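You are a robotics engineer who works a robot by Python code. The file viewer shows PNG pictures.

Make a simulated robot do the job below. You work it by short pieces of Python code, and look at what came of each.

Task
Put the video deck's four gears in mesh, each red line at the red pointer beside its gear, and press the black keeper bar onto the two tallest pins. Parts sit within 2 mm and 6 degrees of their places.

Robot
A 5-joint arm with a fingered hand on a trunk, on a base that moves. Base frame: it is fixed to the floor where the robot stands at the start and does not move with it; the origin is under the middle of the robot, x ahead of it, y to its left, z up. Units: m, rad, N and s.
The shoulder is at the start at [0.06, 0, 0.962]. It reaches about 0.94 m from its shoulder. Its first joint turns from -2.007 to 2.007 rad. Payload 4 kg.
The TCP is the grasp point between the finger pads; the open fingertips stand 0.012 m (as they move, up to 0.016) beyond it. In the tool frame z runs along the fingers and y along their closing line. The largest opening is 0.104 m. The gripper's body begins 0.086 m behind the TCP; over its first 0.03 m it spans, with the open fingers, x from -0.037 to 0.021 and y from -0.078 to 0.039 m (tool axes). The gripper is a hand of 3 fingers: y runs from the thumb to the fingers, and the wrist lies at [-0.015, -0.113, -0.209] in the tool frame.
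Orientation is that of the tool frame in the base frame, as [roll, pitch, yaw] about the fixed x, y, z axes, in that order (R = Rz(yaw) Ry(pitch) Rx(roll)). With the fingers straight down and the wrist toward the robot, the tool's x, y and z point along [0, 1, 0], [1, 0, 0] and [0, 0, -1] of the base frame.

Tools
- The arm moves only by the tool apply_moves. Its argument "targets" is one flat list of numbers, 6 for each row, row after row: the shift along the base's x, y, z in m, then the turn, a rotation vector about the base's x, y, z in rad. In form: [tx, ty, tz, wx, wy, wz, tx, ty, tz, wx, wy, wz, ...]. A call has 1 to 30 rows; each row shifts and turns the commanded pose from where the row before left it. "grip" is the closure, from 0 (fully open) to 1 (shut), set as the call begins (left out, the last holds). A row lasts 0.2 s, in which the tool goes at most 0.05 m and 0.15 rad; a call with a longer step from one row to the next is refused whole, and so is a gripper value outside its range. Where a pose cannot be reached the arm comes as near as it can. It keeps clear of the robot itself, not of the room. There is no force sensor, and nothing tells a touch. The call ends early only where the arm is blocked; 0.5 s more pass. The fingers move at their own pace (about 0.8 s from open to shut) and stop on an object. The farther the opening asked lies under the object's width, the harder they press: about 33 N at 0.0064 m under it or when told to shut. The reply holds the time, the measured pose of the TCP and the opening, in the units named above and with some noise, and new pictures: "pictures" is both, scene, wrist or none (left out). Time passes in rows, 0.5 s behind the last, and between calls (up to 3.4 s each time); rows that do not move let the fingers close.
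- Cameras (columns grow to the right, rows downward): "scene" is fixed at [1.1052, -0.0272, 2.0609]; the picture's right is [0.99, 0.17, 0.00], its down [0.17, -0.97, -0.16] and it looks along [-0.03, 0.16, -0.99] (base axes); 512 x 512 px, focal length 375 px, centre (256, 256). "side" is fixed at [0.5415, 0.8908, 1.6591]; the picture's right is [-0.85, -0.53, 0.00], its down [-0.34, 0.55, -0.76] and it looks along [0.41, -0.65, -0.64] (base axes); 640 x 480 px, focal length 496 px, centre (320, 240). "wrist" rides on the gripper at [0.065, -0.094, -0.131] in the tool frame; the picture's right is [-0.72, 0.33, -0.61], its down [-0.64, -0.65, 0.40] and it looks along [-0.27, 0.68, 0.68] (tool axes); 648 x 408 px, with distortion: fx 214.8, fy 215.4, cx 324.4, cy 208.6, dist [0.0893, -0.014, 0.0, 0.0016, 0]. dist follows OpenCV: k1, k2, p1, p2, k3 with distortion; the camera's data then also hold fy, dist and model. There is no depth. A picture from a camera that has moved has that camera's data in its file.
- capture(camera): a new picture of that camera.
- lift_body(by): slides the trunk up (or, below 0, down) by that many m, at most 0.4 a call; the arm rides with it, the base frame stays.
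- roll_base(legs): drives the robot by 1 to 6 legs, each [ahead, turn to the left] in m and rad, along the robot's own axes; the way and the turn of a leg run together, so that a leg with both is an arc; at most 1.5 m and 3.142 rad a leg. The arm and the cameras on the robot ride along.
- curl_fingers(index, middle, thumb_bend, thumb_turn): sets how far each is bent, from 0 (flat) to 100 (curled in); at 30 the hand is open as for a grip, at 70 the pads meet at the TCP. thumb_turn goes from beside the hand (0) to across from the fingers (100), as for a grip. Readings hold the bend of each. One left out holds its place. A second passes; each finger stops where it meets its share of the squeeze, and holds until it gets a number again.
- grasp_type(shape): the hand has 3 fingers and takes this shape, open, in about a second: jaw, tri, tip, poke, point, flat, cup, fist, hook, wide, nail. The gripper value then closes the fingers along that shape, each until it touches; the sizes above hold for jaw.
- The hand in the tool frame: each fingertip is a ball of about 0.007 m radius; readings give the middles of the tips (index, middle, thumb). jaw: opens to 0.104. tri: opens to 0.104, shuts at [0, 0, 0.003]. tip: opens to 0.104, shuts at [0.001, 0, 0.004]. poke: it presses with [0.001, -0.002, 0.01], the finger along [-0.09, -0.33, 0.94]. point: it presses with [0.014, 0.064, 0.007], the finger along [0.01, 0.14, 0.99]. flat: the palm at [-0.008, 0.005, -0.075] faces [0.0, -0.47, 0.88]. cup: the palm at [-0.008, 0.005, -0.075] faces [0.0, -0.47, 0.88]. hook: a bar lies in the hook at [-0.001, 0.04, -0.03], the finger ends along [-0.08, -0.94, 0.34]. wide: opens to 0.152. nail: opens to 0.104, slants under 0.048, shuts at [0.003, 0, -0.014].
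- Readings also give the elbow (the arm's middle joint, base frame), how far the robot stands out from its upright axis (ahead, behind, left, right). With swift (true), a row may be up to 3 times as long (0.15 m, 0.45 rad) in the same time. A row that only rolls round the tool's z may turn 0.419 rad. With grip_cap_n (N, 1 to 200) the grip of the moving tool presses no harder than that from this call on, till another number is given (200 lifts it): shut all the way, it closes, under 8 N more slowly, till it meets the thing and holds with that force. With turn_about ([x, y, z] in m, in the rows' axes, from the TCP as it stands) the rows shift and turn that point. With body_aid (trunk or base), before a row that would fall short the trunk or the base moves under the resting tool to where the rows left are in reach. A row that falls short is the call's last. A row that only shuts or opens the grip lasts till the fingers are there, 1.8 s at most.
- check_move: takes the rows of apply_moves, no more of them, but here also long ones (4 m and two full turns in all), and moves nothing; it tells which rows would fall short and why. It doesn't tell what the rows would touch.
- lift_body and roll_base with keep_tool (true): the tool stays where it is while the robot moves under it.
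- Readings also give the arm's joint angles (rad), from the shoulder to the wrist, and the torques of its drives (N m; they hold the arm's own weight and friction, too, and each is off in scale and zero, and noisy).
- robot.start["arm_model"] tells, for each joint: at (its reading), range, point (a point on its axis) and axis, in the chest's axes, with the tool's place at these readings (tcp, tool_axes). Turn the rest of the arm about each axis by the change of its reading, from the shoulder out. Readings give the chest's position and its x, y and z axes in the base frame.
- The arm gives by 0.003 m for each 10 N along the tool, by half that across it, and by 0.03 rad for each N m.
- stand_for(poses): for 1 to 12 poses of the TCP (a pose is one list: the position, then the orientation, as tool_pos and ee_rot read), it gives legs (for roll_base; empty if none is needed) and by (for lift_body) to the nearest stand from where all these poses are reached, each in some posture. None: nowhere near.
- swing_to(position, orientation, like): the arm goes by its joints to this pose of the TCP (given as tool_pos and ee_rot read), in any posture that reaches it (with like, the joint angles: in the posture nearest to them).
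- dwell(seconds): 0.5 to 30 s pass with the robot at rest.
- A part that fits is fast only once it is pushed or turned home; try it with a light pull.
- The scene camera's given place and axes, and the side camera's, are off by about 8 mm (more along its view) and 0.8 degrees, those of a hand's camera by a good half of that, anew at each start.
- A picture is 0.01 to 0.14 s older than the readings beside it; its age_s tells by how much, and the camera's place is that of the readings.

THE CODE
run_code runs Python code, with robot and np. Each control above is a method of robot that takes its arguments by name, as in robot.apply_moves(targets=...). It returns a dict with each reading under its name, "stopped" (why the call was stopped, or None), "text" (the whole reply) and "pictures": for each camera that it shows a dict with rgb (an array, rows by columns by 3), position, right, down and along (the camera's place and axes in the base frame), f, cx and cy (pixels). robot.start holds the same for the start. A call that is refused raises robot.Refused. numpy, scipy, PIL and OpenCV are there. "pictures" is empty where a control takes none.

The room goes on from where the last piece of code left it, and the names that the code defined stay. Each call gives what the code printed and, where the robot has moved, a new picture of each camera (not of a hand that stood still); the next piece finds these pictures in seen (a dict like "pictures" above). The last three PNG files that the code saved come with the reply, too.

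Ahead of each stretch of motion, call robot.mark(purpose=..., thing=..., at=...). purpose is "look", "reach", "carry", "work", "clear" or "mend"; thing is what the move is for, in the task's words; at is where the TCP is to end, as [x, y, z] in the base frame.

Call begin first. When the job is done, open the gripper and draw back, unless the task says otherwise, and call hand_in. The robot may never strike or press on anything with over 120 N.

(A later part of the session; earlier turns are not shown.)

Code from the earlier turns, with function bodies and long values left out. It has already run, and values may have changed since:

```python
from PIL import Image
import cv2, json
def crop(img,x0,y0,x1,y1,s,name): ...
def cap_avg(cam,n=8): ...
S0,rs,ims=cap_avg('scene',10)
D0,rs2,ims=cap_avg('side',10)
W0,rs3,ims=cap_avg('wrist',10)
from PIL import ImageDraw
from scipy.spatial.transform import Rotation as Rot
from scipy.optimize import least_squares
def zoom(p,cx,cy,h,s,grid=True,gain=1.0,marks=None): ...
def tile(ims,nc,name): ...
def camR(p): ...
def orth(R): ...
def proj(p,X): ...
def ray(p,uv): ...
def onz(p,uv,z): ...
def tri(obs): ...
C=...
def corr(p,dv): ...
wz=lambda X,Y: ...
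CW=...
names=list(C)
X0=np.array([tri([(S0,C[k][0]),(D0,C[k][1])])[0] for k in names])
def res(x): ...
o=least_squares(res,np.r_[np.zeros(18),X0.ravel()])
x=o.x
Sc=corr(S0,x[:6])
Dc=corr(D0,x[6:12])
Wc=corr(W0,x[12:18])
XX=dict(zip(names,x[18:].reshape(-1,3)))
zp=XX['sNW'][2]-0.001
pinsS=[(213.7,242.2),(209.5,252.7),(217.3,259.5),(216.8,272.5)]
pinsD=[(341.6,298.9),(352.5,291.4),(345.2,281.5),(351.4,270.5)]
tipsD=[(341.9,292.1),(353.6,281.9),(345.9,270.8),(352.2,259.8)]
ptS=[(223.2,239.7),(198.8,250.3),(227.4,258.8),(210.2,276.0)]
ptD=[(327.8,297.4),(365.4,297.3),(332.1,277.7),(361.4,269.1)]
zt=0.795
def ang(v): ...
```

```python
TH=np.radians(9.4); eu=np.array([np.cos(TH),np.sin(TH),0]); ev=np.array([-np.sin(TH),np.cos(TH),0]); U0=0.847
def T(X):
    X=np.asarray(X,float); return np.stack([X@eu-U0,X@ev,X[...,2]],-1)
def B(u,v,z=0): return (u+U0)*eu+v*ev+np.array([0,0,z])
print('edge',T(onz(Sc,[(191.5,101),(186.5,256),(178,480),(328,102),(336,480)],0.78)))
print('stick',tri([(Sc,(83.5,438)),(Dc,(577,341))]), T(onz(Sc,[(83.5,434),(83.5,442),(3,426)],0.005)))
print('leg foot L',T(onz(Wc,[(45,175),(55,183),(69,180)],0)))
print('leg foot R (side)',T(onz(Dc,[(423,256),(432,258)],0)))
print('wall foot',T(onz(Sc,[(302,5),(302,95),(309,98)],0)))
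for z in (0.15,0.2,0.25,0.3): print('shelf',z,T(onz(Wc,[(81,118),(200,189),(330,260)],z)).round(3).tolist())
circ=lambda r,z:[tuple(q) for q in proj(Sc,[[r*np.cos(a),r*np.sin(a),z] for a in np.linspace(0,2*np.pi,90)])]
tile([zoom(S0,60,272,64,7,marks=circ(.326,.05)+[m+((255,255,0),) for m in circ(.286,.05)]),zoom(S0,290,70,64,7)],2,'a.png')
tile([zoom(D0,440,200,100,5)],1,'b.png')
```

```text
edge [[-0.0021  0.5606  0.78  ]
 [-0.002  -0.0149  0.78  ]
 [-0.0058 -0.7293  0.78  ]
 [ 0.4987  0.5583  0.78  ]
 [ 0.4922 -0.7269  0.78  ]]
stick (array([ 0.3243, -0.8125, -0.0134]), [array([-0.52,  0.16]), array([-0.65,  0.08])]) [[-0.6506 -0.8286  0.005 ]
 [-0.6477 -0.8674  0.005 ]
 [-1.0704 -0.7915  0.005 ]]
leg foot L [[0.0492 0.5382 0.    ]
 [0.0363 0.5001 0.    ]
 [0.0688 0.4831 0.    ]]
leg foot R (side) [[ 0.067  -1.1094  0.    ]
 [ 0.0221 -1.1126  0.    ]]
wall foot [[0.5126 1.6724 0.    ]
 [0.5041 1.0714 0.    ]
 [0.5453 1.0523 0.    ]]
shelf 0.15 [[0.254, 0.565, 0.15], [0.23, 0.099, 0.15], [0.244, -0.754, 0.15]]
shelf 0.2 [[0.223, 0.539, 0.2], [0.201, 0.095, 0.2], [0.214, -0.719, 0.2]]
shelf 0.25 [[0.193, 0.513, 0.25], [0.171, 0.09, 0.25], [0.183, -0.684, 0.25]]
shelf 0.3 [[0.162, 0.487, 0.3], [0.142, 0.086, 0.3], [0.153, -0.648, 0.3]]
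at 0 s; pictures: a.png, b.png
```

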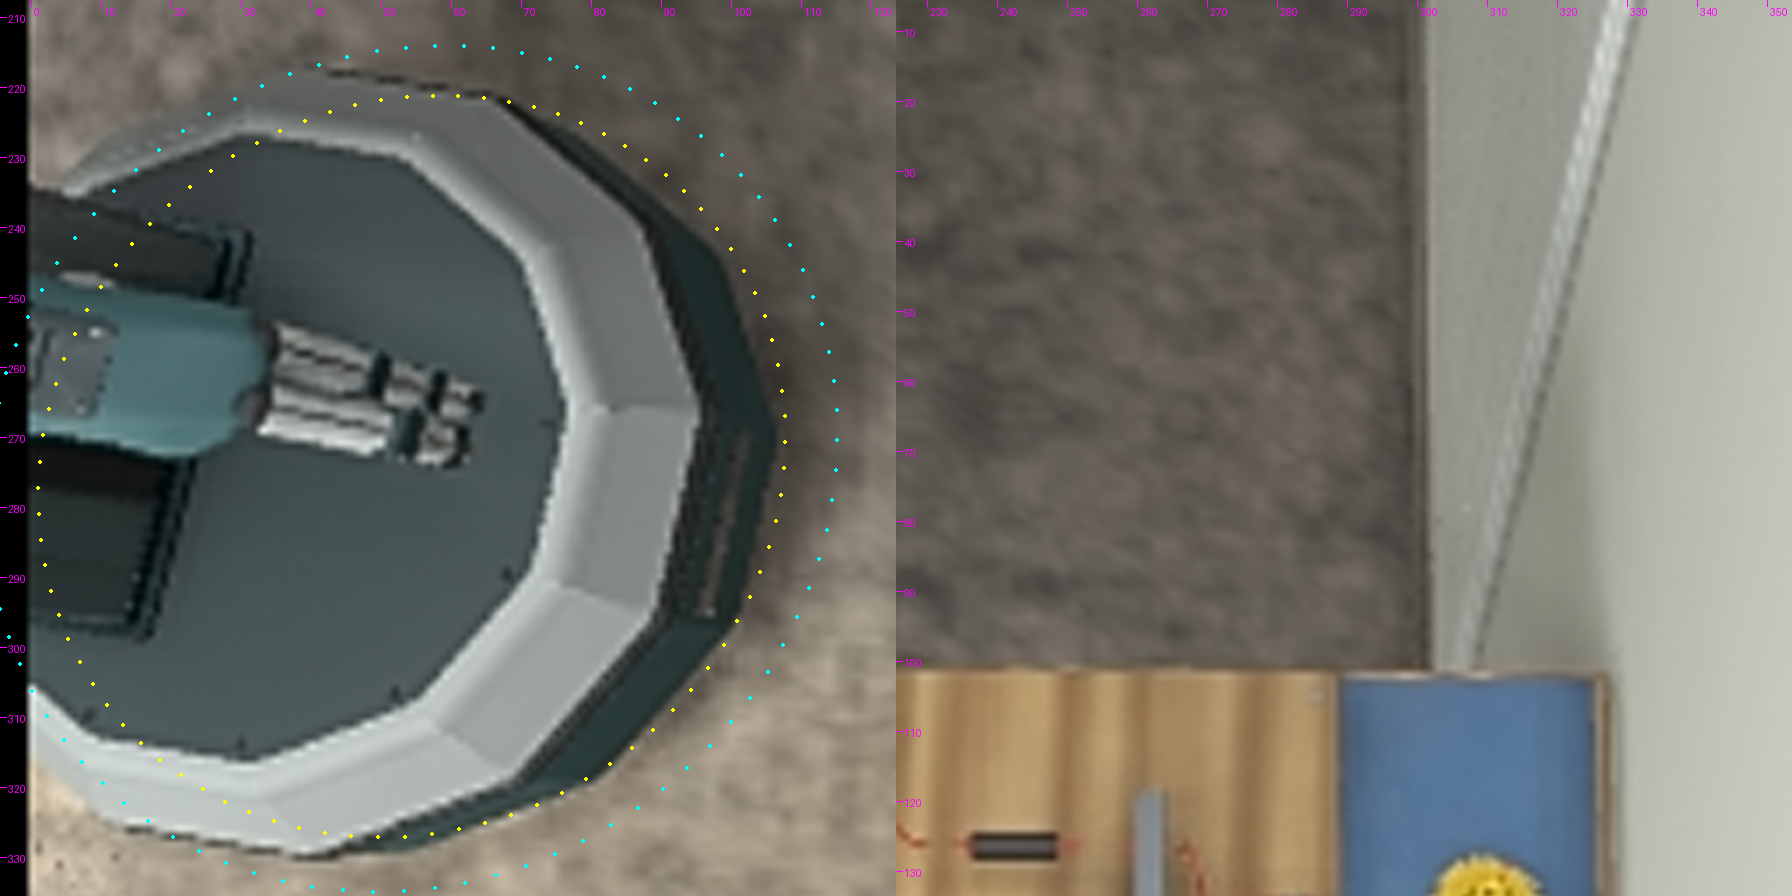

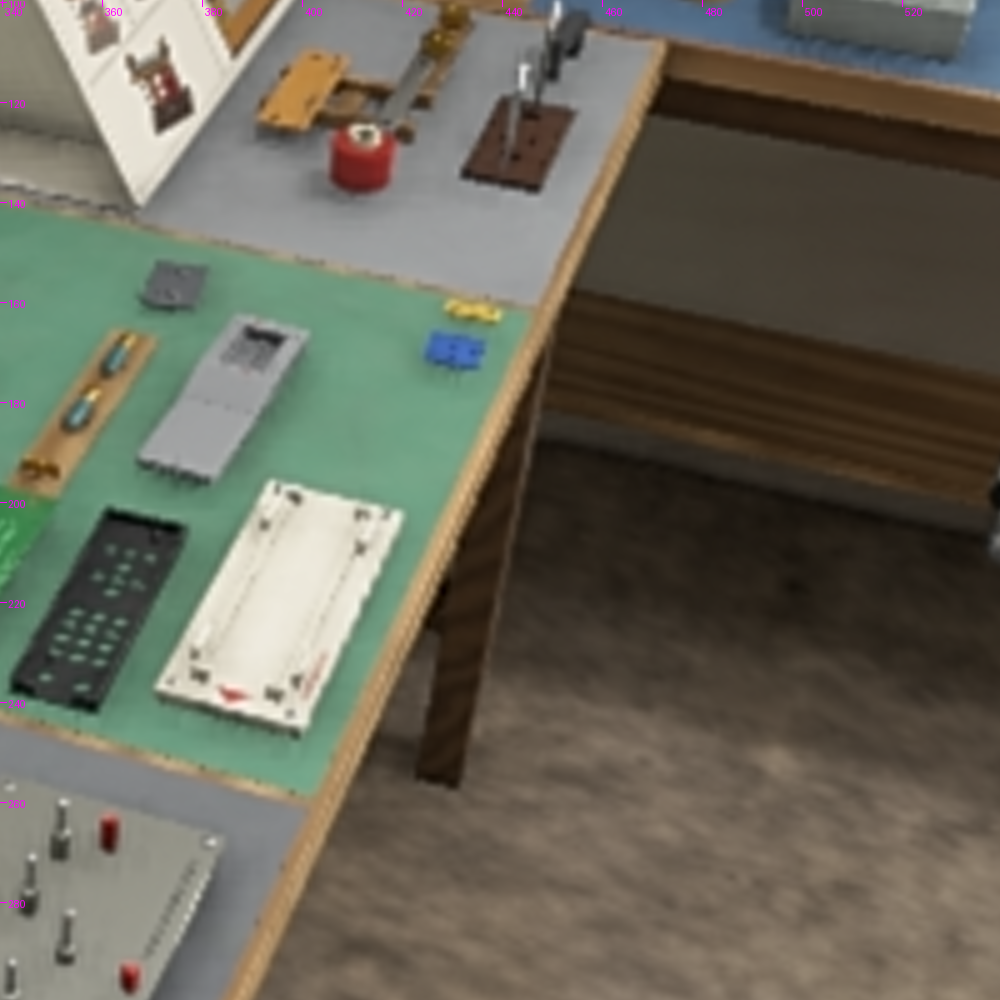

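```python
AM=robot.start['arm_model']; JI=[0,1,3,5,6]
q_at=np.array(AM['at'])[JI]; JP=np.array(AM['point'])[JI]; JA=np.array(AM['axis'])[JI]; JA/=np.linalg.norm(JA,axis=1)[:,None]
QR=np.array(AM['range'])[JI]
R_at=orth(np.array(AM['tool_axes']).T); p_at=np.array(AM['tcp'])
def Rz(a): return Rot.from_rotvec([0,0,a]).as_matrix()
def fk_c(q):
    R=R_at.copy();p=p_at.copy()
    for j in range(4,-1,-1):
        Q=Rot.from_rotvec(JA[j]*(q[j]-q_at[j])).as_matrix(); p=JP[j]+Q@(p-JP[j]); R=Q@R
    return p,R
def fk(q,base):   # base: x,y,heading,chest z
    p,R=fk_c(q); Q=Rz(base[2]); return Q@p+np.array([base[0],base[1],base[3]]),Q@R
def ik(pt,base,ptool=np.zeros(3),atool=np.array([0,0,-1.]),up=np.array([0,0,1.]),q0=None):
    d=Rz(-base[2])@(np.asarray(pt)-np.array([base[0],base[1],base[3]]))-[.06,0,0]
    if q0 is None: q0=np.array([-np.arctan2(d[1],d[0]),.4,1.4,.7,0])
    def f(q):
        p,R=fk(q,base); return np.r_[p+R@ptool-pt,0.3*(R@atool-up)]
    o=least_squares(f,np.clip(q0,QR[:,0]+1e-4,QR[:,1]-1e-4),bounds=(QR[:,0],QR[:,1]),xtol=1e-12,ftol=1e-12,gtol=1e-12)
    p,R=fk(o.x,base); return o.x,p,R,np.abs(o.fun).max()
def rR(r): return Rot.from_euler('xyz',r['ee_rot']).as_matrix()
def rq(r): return np.array(r['joint angles'])[JI]
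LOG=[]
base=np.array([0,0,0,0.9617])
for az,r_,z in [(-105,.59,.80),(-105,.59,.95),(-40,.65,.83),(-90,.78,.80),(-90,.80,.80)]:
    pt=np.array([.06+r_*np.cos(np.radians(az)),r_*np.sin(np.radians(az)),z])
    q,p,R,e=ik(pt,base); print(az,r_,q,e,ang(R[:,1]))
    row=np.r_[p-robot.start['tool_pos'],Rot.from_matrix(R@rR(robot.start).T).as_rotvec()]
# check a swing to the right in rows
rows=[];pp,RR=fk(q_at,base)
for s in np.linspace(0,1,15)[1:]:
    az=np.radians(1-106*s);r_=.467+(.59-.467)*s;z=1.093-(1.093-.80)*s
    q,p,R,e=ik(np.array([.06+r_*np.cos(az),r_*np.sin(az),z]),base)
    rows+=list(np.r_[p-pp,Rot.from_matrix(R@RR.T).as_rotvec()]);pp,RR=p,R
print(robot.check_move(targets=[float(v) for v in rows])['text'])
```

```text
-105 0.59 [1.8582 0.5231 1.8455 0.127  0.0002] 2.220446049250313e-16 -106.47712089905919
-105 0.59 [1.8582 0.3081 1.6945 0.493  0.0002] 4.440892098500626e-16 -106.47753394908983
-40 0.65 [0.7212 0.6178 1.5789 0.299  0.0001] 3.3306690738754696e-16 -41.32445603419037
-90 0.78 [1.5901 1.0888 0.8035 0.6033 0.0002] 6.661338147750939e-16 -91.1156020052459
-90 0.8 [1.5896 1.218  0.555  0.7226 0.0002] 2.8281821329301238e-12 -91.08788604180043
every row is in reach
fingertips at the last pose, as now bent (base frame): [[-0.103, -0.627, 0.798], [-0.12, -0.623, 0.797], [-0.076, -0.513, 0.799]]
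at 0 s; pictures: scene, wrist, side
```

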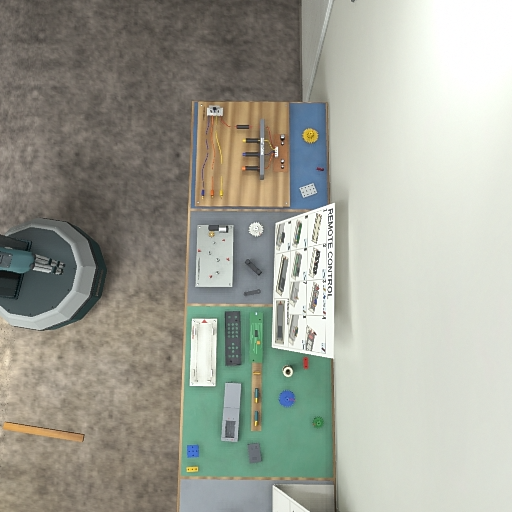

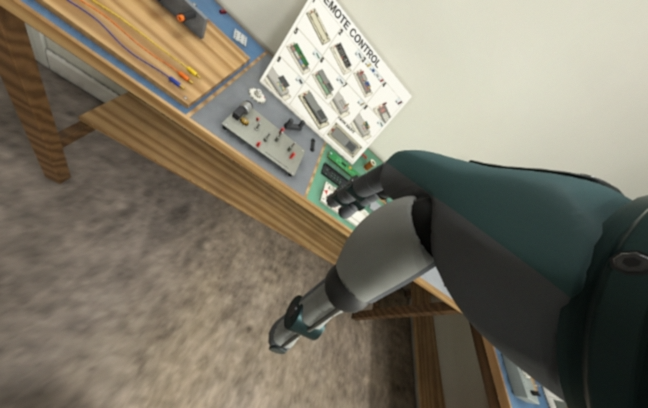

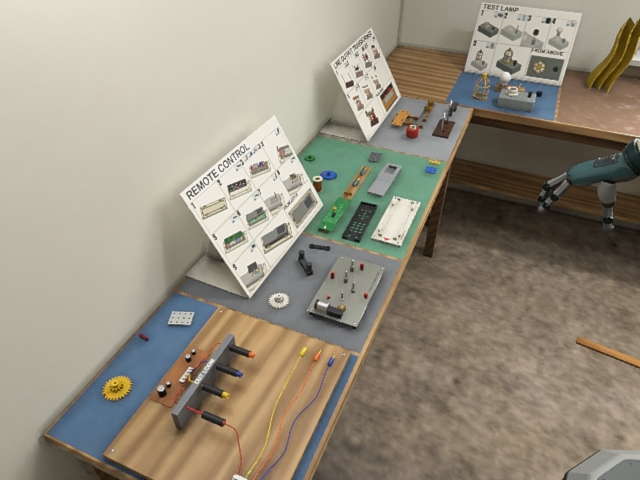

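```python
def rec(r,tag=''):
    global LAST
    LAST=r; LOG.append((tag,{k:v for k,v in r.items() if k not in('pictures','text')}))
    return r
def show(r):
    print('t',r['t'],'pos',r['tool_pos'],'T',T(r['tool_pos']),'rot',r['ee_rot'],'w',r['width'],'stopped',r['stopped'])
    print('  q',rq(r),'tau',np.array(r['joint torques'])[JI],'base',r['robot x, y, heading'],'chest',r['chest position'])
def base_from(r):
    p,R=fk_c(rq(r)); Q=rR(r)@R.T; h=np.arctan2(Q[1,0]-Q[0,1],Q[0,0]+Q[1,1])
    c=np.array(r['tool_pos'])-Rz(h)@p; return np.array([c[0],c[1],h,c[2]])
robot.mark(purpose='reach',thing='white gear',at=[1.054,0.256,0.80])
r=rec(robot.roll_base(legs=[[0.257,0.0],[0.227*np.radians(96.4),float(np.radians(96.4))]]),'drive1')
print(r['text']); b=base_from(r); print(b,T([b[0],b[1],0]),np.degrees(b[2]-TH))
```

```text
t: 5.9
tool_pos: [0.4084, 0.7802, 1.0936]
ee_rot: [3.14, 0.004, -3.019]
width: 0.1037
shape: jaw
bend: [30.0, 30.0, 30.0, 97.0]
fingertips: [[0.0057, 0.0579, 0.0033], [-0.0111, 0.058, 0.004], [-0.0001, -0.0589, 0.0017]]
joint angles: [0.012, -0.117, 0.0, 1.794, 0.0, 0.819, -0.01]
joint torques: [-0.99, -8.26, 0.18, -8.69, -0.1, -0.82, 0.05]
elbow: [0.4787, 0.3149, 1.303]
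trunk travel left (down, up): [-0.475, 0.515]
robot x, y, heading: [0.4871, 0.2571, 1.695]
stands out: [0.604, 0.286, 0.326, 0.326]
chest position: [0.4842, 0.2579, 0.9625]
chest axes: [[-0.1255, 0.9921, -0.0001], [-0.9921, -0.1255, -0.0001], [-0.0001, 0.0, 1.0]]
cut short: leg 2
[0.4839 0.258  1.6974 0.962 ] [-0.3274  0.1755  0.    ] 87.85398814063491
at 6 s; pictures: scene, wrist, side
```

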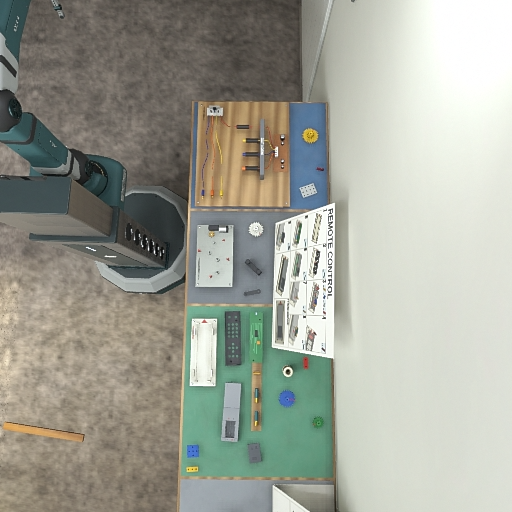

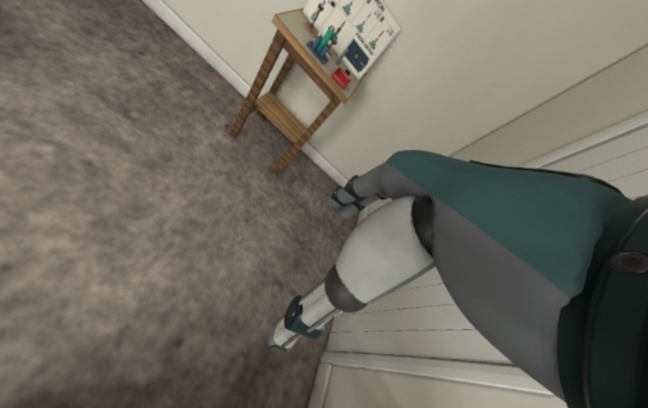

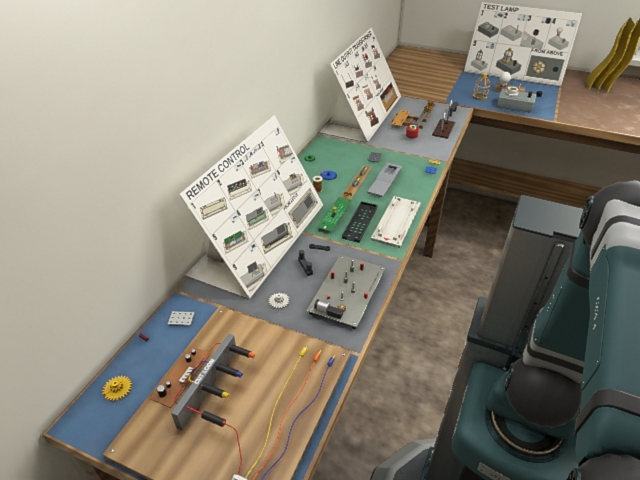

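```python
print(LAST['stopped'])
BASE=base_from(LAST); CMD=(np.array(LAST['tool_pos']),fk(rq(LAST),BASE)[1]); QC=rq(LAST)
def axis_xy(b): return np.array([b[0]+.06*np.cos(b[2]),b[1]+.06*np.sin(b[2])])
def plan(wps,ptool=np.zeros(3),atool=np.array([0,0,-1.]),vmax=0.045,wmax=0.13,cyl=True,ease=True,nmin=1):
    """smooth path of the tool point through waypoints; the tool axis atool ends upright"""
    p0=CMD[0]+CMD[1]@ptool; a0=CMD[1].T@np.array([0,0,1.]); c=axis_xy(BASE)
    pts=np.array([p0]+[np.asarray(w,float) for w in wps])
    if cyl:
        d=pts[:,:2]-c; az=np.unwrap(np.arctan2(d[:,1],d[:,0])); Z=np.c_[np.hypot(*d.T),az,pts[:,2]]
        back=lambda z:np.c_[c[0]+z[:,0]*np.cos(z[:,1]),c[1]+z[:,0]*np.sin(z[:,1]),z[:,2]]
    else: Z=pts; back=lambda z:z
    from scipy.interpolate import PchipInterpolator
    L=np.r_[0,np.cumsum(np.maximum(np.linalg.norm(np.diff(pts,axis=0),axis=1),1e-6))]
    f=PchipInterpolator(L/L[-1],Z,axis=0)
    for n in range(nmin,61):
        s=np.arange(1,n+1)/n
        if ease and n>2: s=0.5*s+0.5*(s*s*(3-2*s))
        Pn=back(f(s))
        if np.linalg.norm(np.diff(np.vstack([p0,Pn]),axis=0),axis=1).max()>vmax: continue
        rows=[];pp,RR=CMD;q=QC;emax=0
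        for si,pt in zip(s,Pn):
            a=a0*(1-si)+np.asarray(atool)*si;a/=np.linalg.norm(a)
            q,p,R,e=ik(pt,BASE,ptool,a,q0=q);emax=max(emax,e)
            rows.append(np.r_[p-pp,Rot.from_matrix(R@RR.T).as_rotvec()]);pp,RR=p,R
        rows=np.array(rows)
        if np.linalg.norm(rows[:,3:],axis=1).max()<=wmax and np.linalg.norm(rows[:,:3],axis=1).max()<0.0495: break
    return rows,(pp,RR),q,emax
def go(wps,tag='',grip=None,cap=None,**kw):
    global CMD,QC
    rows,end,q,e=plan(wps,**kw); assert e<5e-4,('out of reach',e); assert len(rows)<=30,len(rows)
    a={'targets':[float(v) for v in rows.ravel()]}
    if grip is not None: a['grip']=grip
    if cap is not None: a['grip_cap_n']=cap
    r=rec(robot.apply_moves(**a),tag); CMD=end;QC=q
    show(r); print('  rows',len(rows),'err mm',(np.array(r['tool_pos'])-end[0])*1e3,'rot err deg',np.degrees(Rot.from_matrix(rR(r)@end[1].T).as_rotvec()))
    ex=[l for l in r['text'].split('\n') if l.split(':')[0] not in robot.start]
    if ex: print('  ',ex)
    return r
V={}
def snap(name,cams=('wrist','side','scene'),n=(24,6,6)):
    out={'read':{k:v for k,v in LAST.items() if k not in('pictures','text')},'cmd':CMD,'base':BASE.copy()}
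    for c,k in zip(cams,n): out[c]=cap_avg(c,k)[0]
    V[name]=out; return out
V['start']={'wrist':W0,'side':D0,'scene':S0,'read':{k:v for k,v in robot.start.items() if k not in('pictures','text')}}
def pol(az,r_,z):
    c=axis_xy(BASE); a=np.radians(az)+TH; return np.array([c[0]+r_*np.cos(a),c[1]+r_*np.sin(a),z])
print(T(pol(-13,.40,.93)))
r=go([pol(40,.42,1.04),pol(-13,.38,.92)],'swing',grip=0.68)
v=snap('w1'); Image.fromarray(v['wrist']['rgb']).resize((1296,816),Image.LANCZOS).save('a.png')
```

```text
None
[0.0646 0.1455 0.93  ]
t 10.9 pos [0.8547, 0.2939, 0.9202] T [0.0442 0.1504 0.9202] rot [3.14, 0.001, 1.474] w 0.0328 stopped None
  q [ 1.798 -0.251  2.428  0.319 -0.002] tau [-0.45 -5.26 -8.12 -0.71 -0.01] base [0.4871, 0.257, 1.695] chest [0.4843, 0.2577, 0.9625]
  rows 22 err mm [-0.8975  0.2053  0.2   ] rot err deg [-0.0661 -0.0851  0.3417]
   ["joints allow a turn about the tool's z of: [0.0, 0.0]"]
at 11 s; pictures: scene, wrist, side, a.png
```

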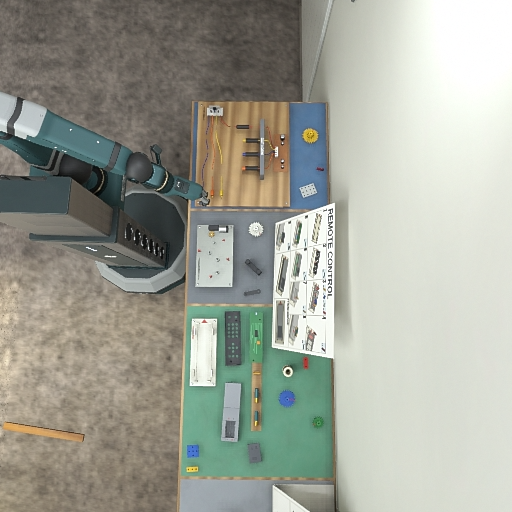

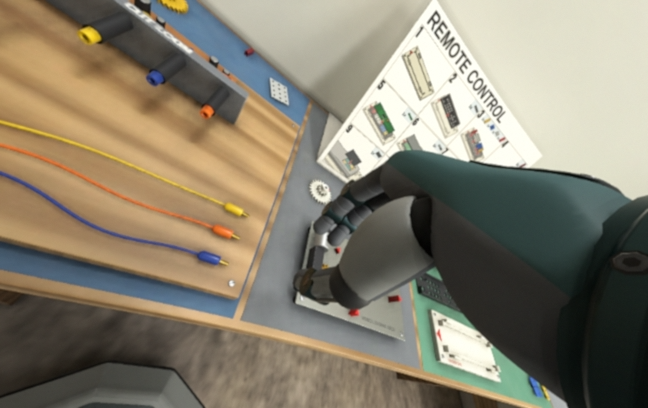

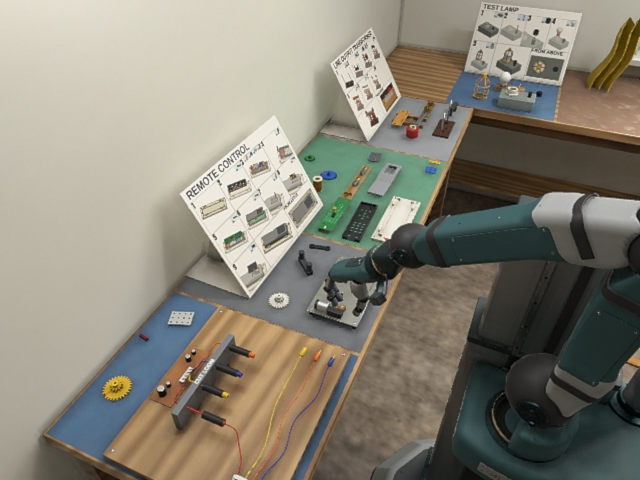

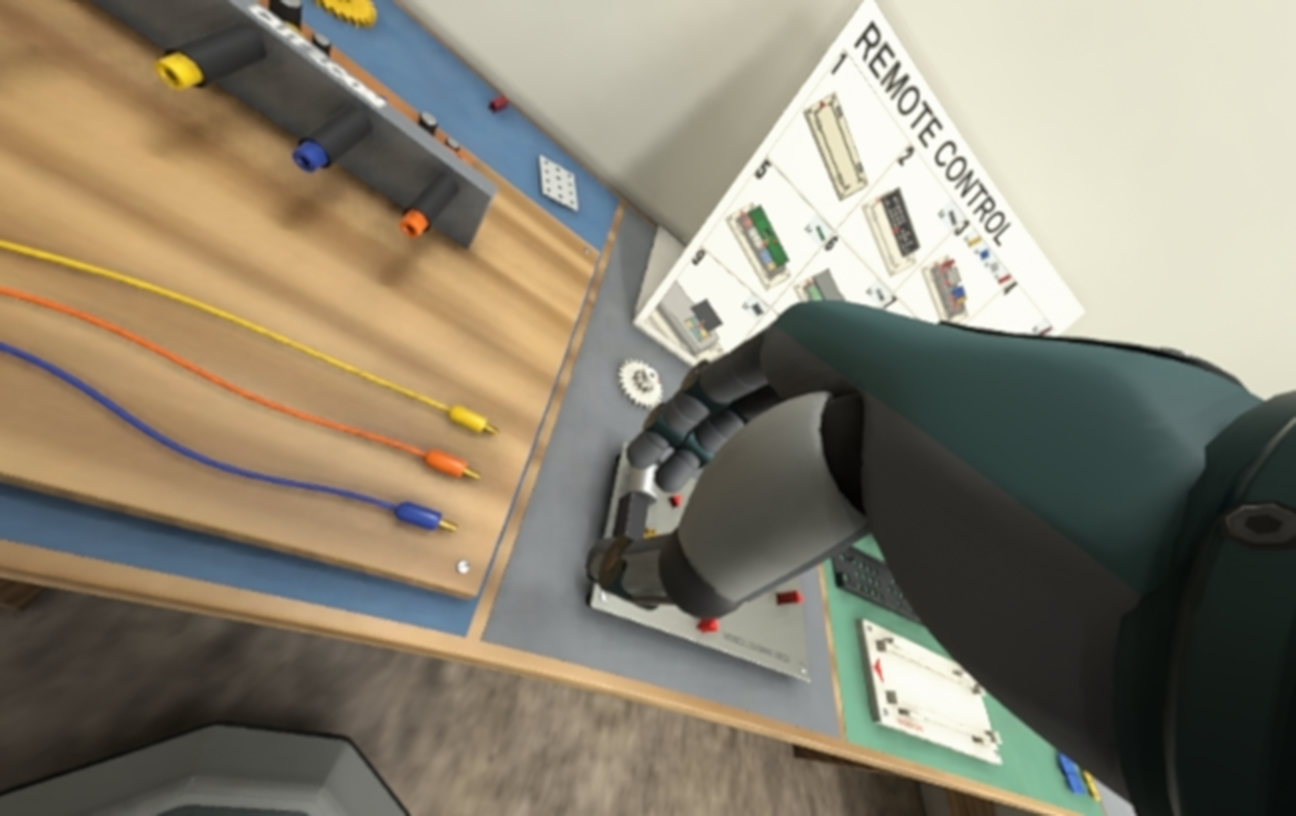

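```python
print(LAST['fingertips'],LAST['bend'])
w1=V['w1']['wrist']
tile([zoom(w1,320,191,20,14),zoom(w1,310,255,50,6)],2,'a.png')
print(proj(w1,XX['white']),proj(w1,XX['sNW']),proj(w1,XX['sSW']))
# camera mount as told
for n in V:
    rd=V[n]['read'];p=V[n]['wrist'];R=rR(rd)
    print(n,R.T@(p['position']-np.array(rd['tool_pos'])),(camR(p)@R).ravel())
```

```text
[[0.0062, 0.0239, 0.0039], [-0.0107, 0.0231, 0.0032], [0.0002, -0.0246, 0.0035]] [57.0, 58.0, 58.0, 100.0]
[[325.4745 187.1338]] [[301.7352 297.4639]] [[399.4592 333.1103]]
start [ 0.0646 -0.0927 -0.1318] [-0.7198  0.3243 -0.6137 -0.6394 -0.6537  0.4047 -0.27    0.6837  0.678 ]
w1 [ 0.0647 -0.0946 -0.1316] [-0.7196  0.326  -0.6133 -0.6402 -0.6535  0.4039 -0.2691  0.6832  0.6789]
at 11 s; pictures: a.png
```

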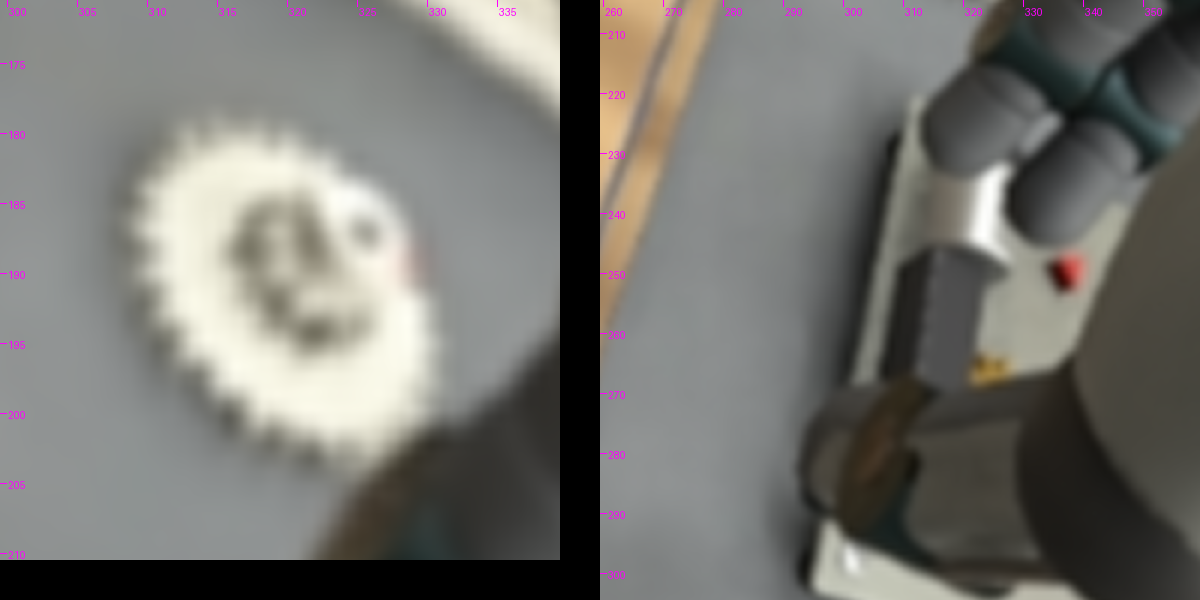

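```python
print(T(XX['white']))
tw=T(XX['white']); c=T(np.r_[axis_xy(BASE),0]); d=(tw-c)[:2]; azw=ang(d); rw=np.linalg.norm(d); print(azw,rw)
r=go([pol(azw,rw-0.055,0.845)],'w2')
v=snap('w2'); tile([zoom(v['wrist'],300,220,70,7)],1,'a.png')
```

```text
[0.235  0.0807 0.8007]
-15.442743216027063 0.5811368240399073
t 12.4 pos [0.9982, 0.2612, 0.8437] T [0.1805 0.0947 0.8437] rot [-3.14, 0.002, 1.437] w 0.0332 stopped None
  q [ 1.833  0.293  2.056  0.147 -0.002] tau [ -0.4  -13.13  -6.95  -0.77  -0.03] base [0.4871, 0.257, 1.695] chest [0.484, 0.2578, 0.9625]
  rows 5 err mm [-1.3608 -0.9685 -1.3   ] rot err deg [-0.1014  0.1058  0.0317]
   ["joints allow a turn about the tool's z of: [0.0, 0.0]"]
at 12 s; pictures: scene, wrist, side, a.png
```

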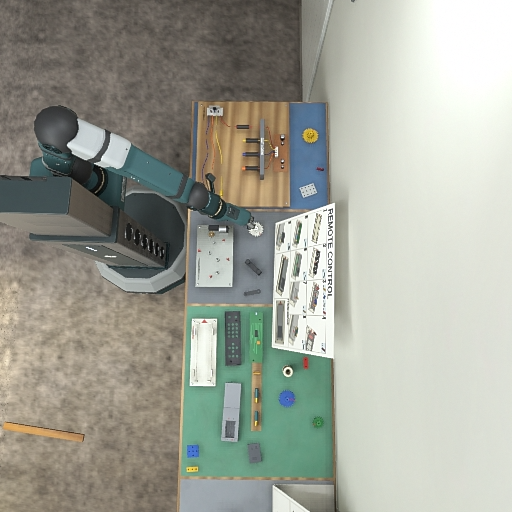

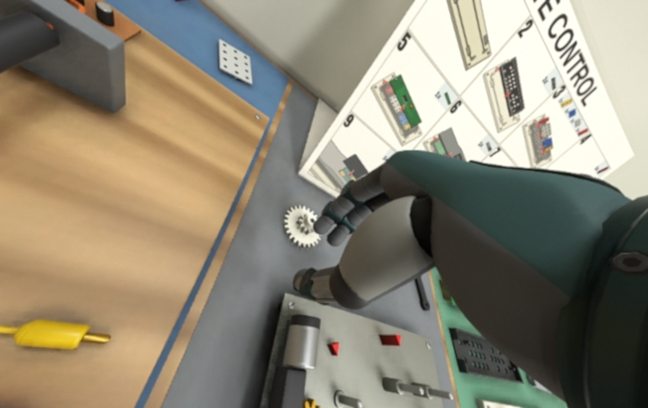

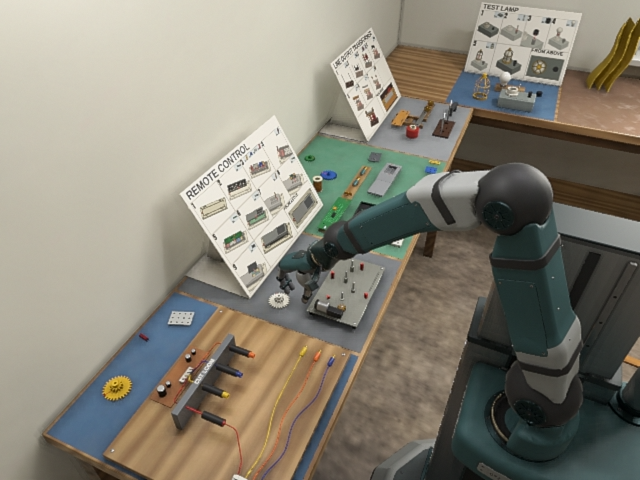

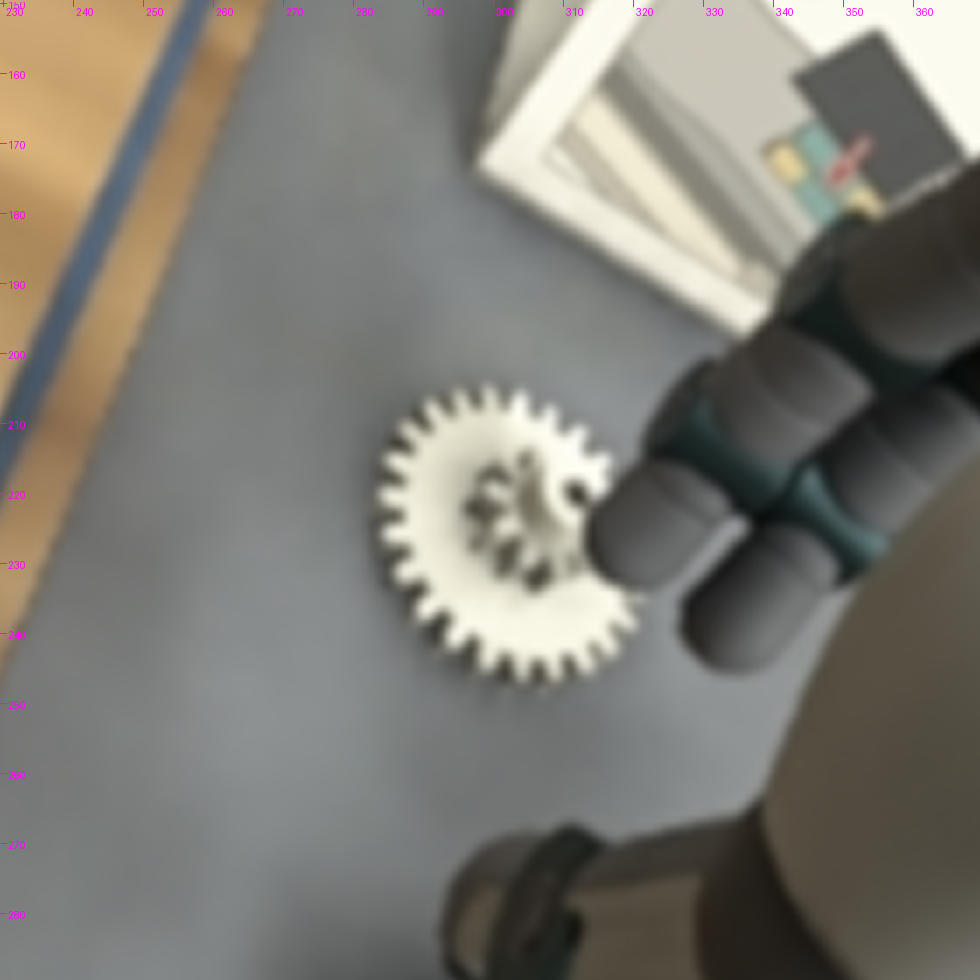

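```python
def mount_est():
    ps=[];Rs=[]
    for n in V:
        rd=V[n]['read'];p=V[n]['wrist'];R=rR(rd)
        ps.append(R.T@(p['position']-np.array(rd['tool_pos'])));Rs.append(camR(p)@R)
    return np.array(ps),orth(np.mean(Rs,0))
ps,MR=mount_est();print(ps,MR); MP=np.array([0.065,-0.094,-0.131])
def tcp_of(p):
    R=orth(camR(p)).T@MR; return p['position']-R@MP,R
for n in V:
    pp,R=tcp_of(V[n]['wrist']); rd=V[n]['read']
    pc,Rc=fk_c(rq(rd));Q=R@Rc.T;h=np.arctan2(Q[1,0]-Q[0,1],Q[0,0]+Q[1,1])
    print(n,pp,rd['tool_pos'],'base',pp-Rz(h)@pc,h,Rot.from_matrix(Rz(-h)@Q).as_rotvec())
def toolcam(dv=np.zeros(6)):
    p={k:W0[k] for k in('f','fy','cx','cy','dist')};p['position']=MP.copy();p['right'],p['down'],p['along']=MR
    return corr(p,dv)
def ball_outline(cam,c,rad=0.007,n=36):
    d=np.asarray(c)-cam['position'];L=np.linalg.norm(d);d/=L;e1=np.cross(d,[0,0,1.]);e1/=np.linalg.norm(e1);e2=np.cross(d,e1)
    a=np.linspace(0,2*np.pi,n,endpoint=False);t=np.tan(np.arcsin(rad/L))
    return proj(cam,cam['position']+d+t*(np.outer(np.cos(a),e1)+np.outer(np.sin(a),e2)))
tc=toolcam()
ims=[]
for n,cs in(('start',[(340,207),(280,340)]),('w2',[(330,230),(303,280)])):
    mk=[tuple(q) for f in V[n]['read']['fingertips'] for q in ball_outline(tc,f)]
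    for c_ in cs: ims.append(zoom(V[n]['wrist'],*c_,22,12,marks=mk,gain=1.4))
tile(ims,2,'a.png')
```

```text
[[ 0.0646 -0.0927 -0.1318]
 [ 0.0647 -0.0946 -0.1316]
 [ 0.0645 -0.0934 -0.1324]] [[-0.7195  0.3253 -0.6136]
 [-0.64   -0.6535  0.4041]
 [-0.2696  0.6835  0.6784]]
start [0.5286 0.0085 1.0942] [0.5273, 0.009, 1.0934] base [ 0.0011 -0.0007  0.9626] 0.0004029064102063949 [-0.0018 -0.0006  0.    ]
w1 [0.854  0.2938 0.9207] [0.8547, 0.2939, 0.9202] base [0.484  0.2563 0.9634] 1.7000273150956926 [-0.0015 -0.0003 -0.    ]
w2 [0.9988 0.2606 0.8451] [0.9982, 0.2612, 0.8437] base [0.4831 0.257  0.9627] 1.6979772250189789 [ 0.0015  0.0008 -0.    ]
at 12 s; pictures: a.png
```

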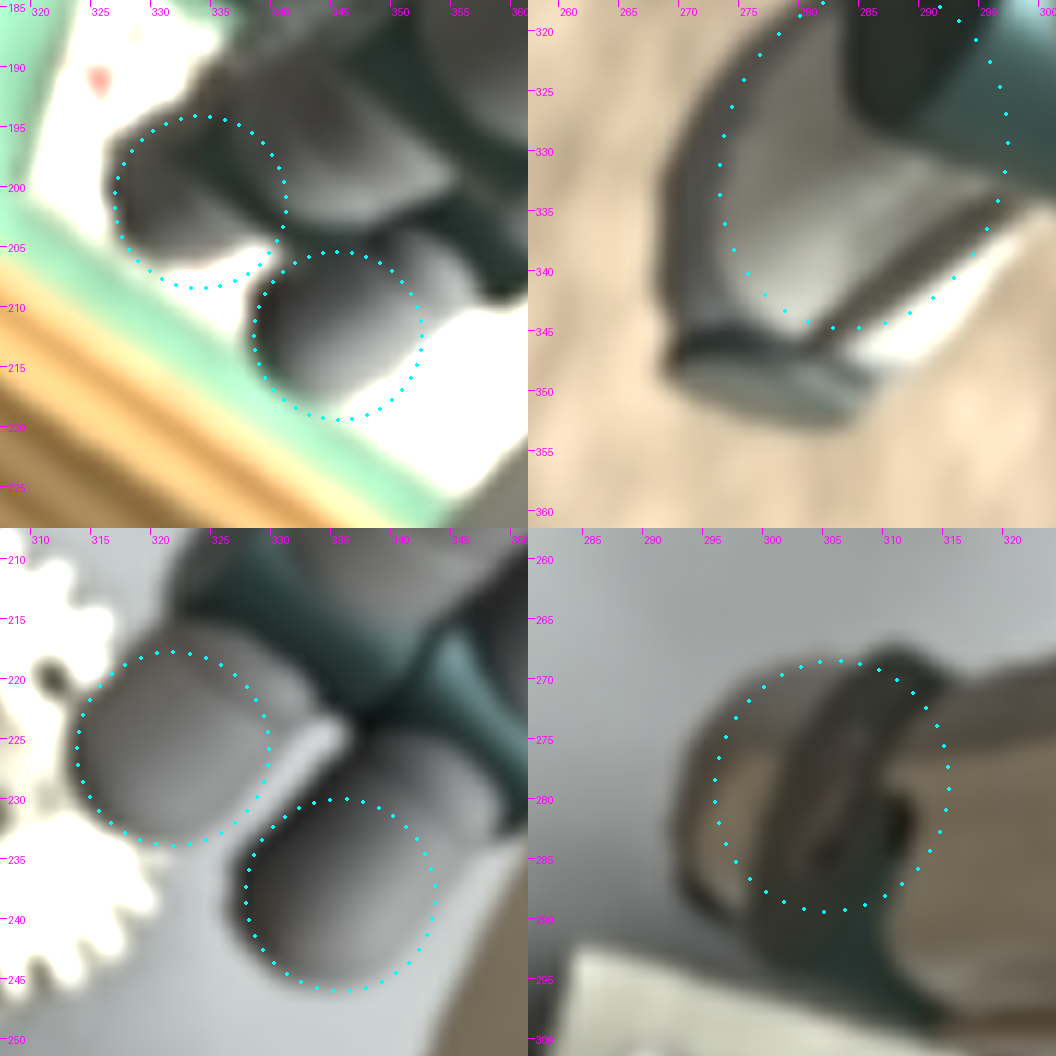

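```python
def rect(p,c,half=0.035,res=0.0001,R=None):
    n=int(2*half/res); g=(np.arange(n)+.5)*res-half; X,Y=np.meshgrid(g,-g)
    R=np.eye(3) if R is None else R
    Pn=np.asarray(c)+np.c_[X.ravel(),Y.ravel(),np.zeros(n*n)]@R.T
    uv=proj(p,Pn).astype(np.float32).reshape(n,n,2)
    return cv2.remap(p['f32'].astype(np.float32),uv[...,0],uv[...,1],cv2.INTER_CUBIC)
def toim(a,gain=1): return Image.fromarray(np.clip(a*gain,0,255).astype(np.uint8))
w2=V['w2']['wrist']
print(tri([(w2,(311.7,220.1)),(w1,(325.6,187.0)),(W0,CW['white']),(Dc,C['white'][1]),(Sc,C['white'][0])]))
c=XX['white'].copy();c[2]=0.785
tile([toim(rect(w2,c)),toim(rect(Dc,c))],2,'a.png')
tile([zoom(w2,355,345,64,8)],1,'b.png')
```

```text
(array([1.0538, 0.2568, 0.8   ]), [array([-1.19,  0.22]), array([-0.6 ,  0.35]), array([ 1.37, -0.23]), array([0.11, 0.42]), array([-0.12, -0.15])])
at 12 s; pictures: a.png, b.png
```

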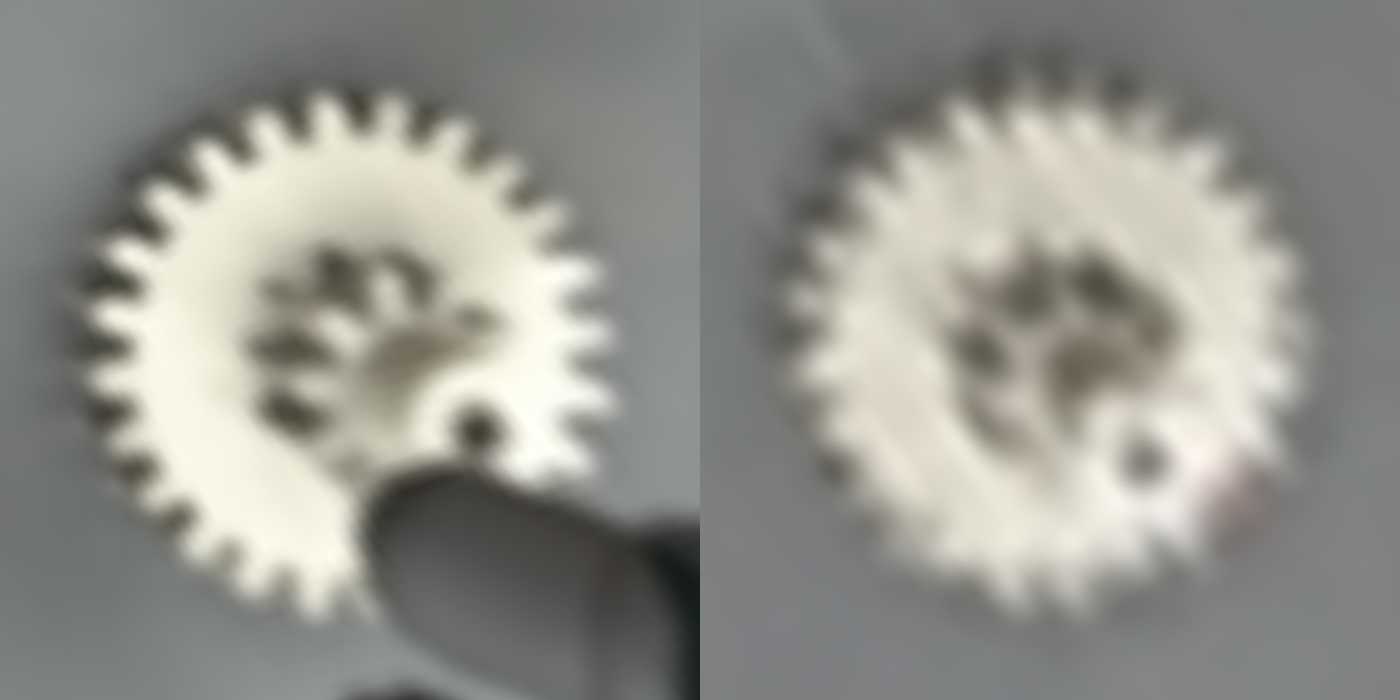

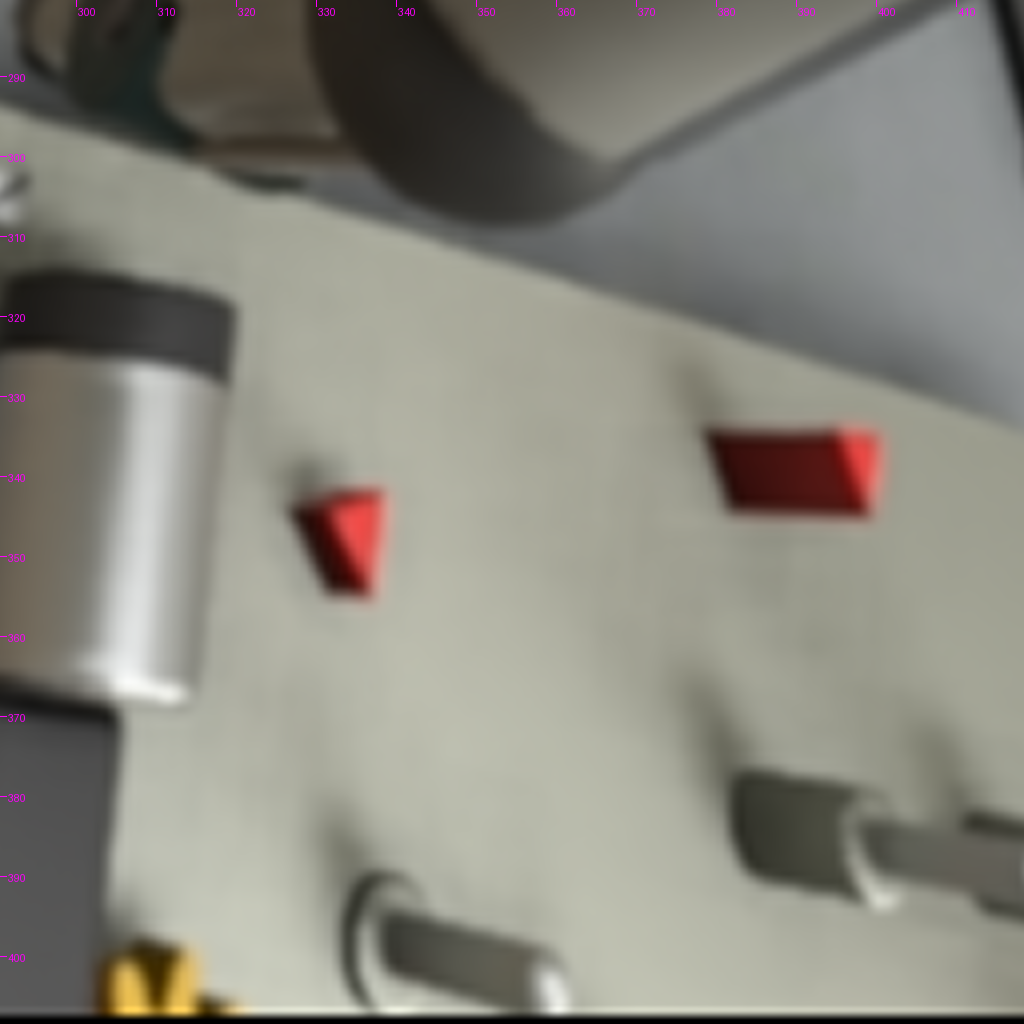

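```python
hubW=np.array([1.0542,0.2568,0.800]); PT=np.array([-0.0022,0.0,0.0])
r=go([hubW+[-0.012,0.001,0.030],hubW+[0,0,0.020]],'w3',ptool=PT,cyl=False,vmax=0.025)
v=snap('w3'); tile([zoom(v['wrist'],305,260,50,9),zoom(v['side'],279,290,30,15)],2,'a.png')
```

```text
t 13.5 pos [1.0539, 0.2595, 0.8209] T [0.2351 0.0839 0.8209] rot [-3.14, -0.002, 1.437] w 0.0332 stopped None
  q [1.826 0.464 1.873 0.162 0.003] tau [ -0.67 -16.23  -7.07  -0.8    0.02] base [0.4871, 0.257, 1.695] chest [0.4842, 0.2577, 0.9625]
  rows 3 err mm [-0.5789  0.5178  0.9   ] rot err deg [ 0.1255  0.0756 -0.3816]
   ["joints allow a turn about the tool's z of: [0.0, 0.0]"]
at 13 s; pictures: scene, wrist, side, a.png
```

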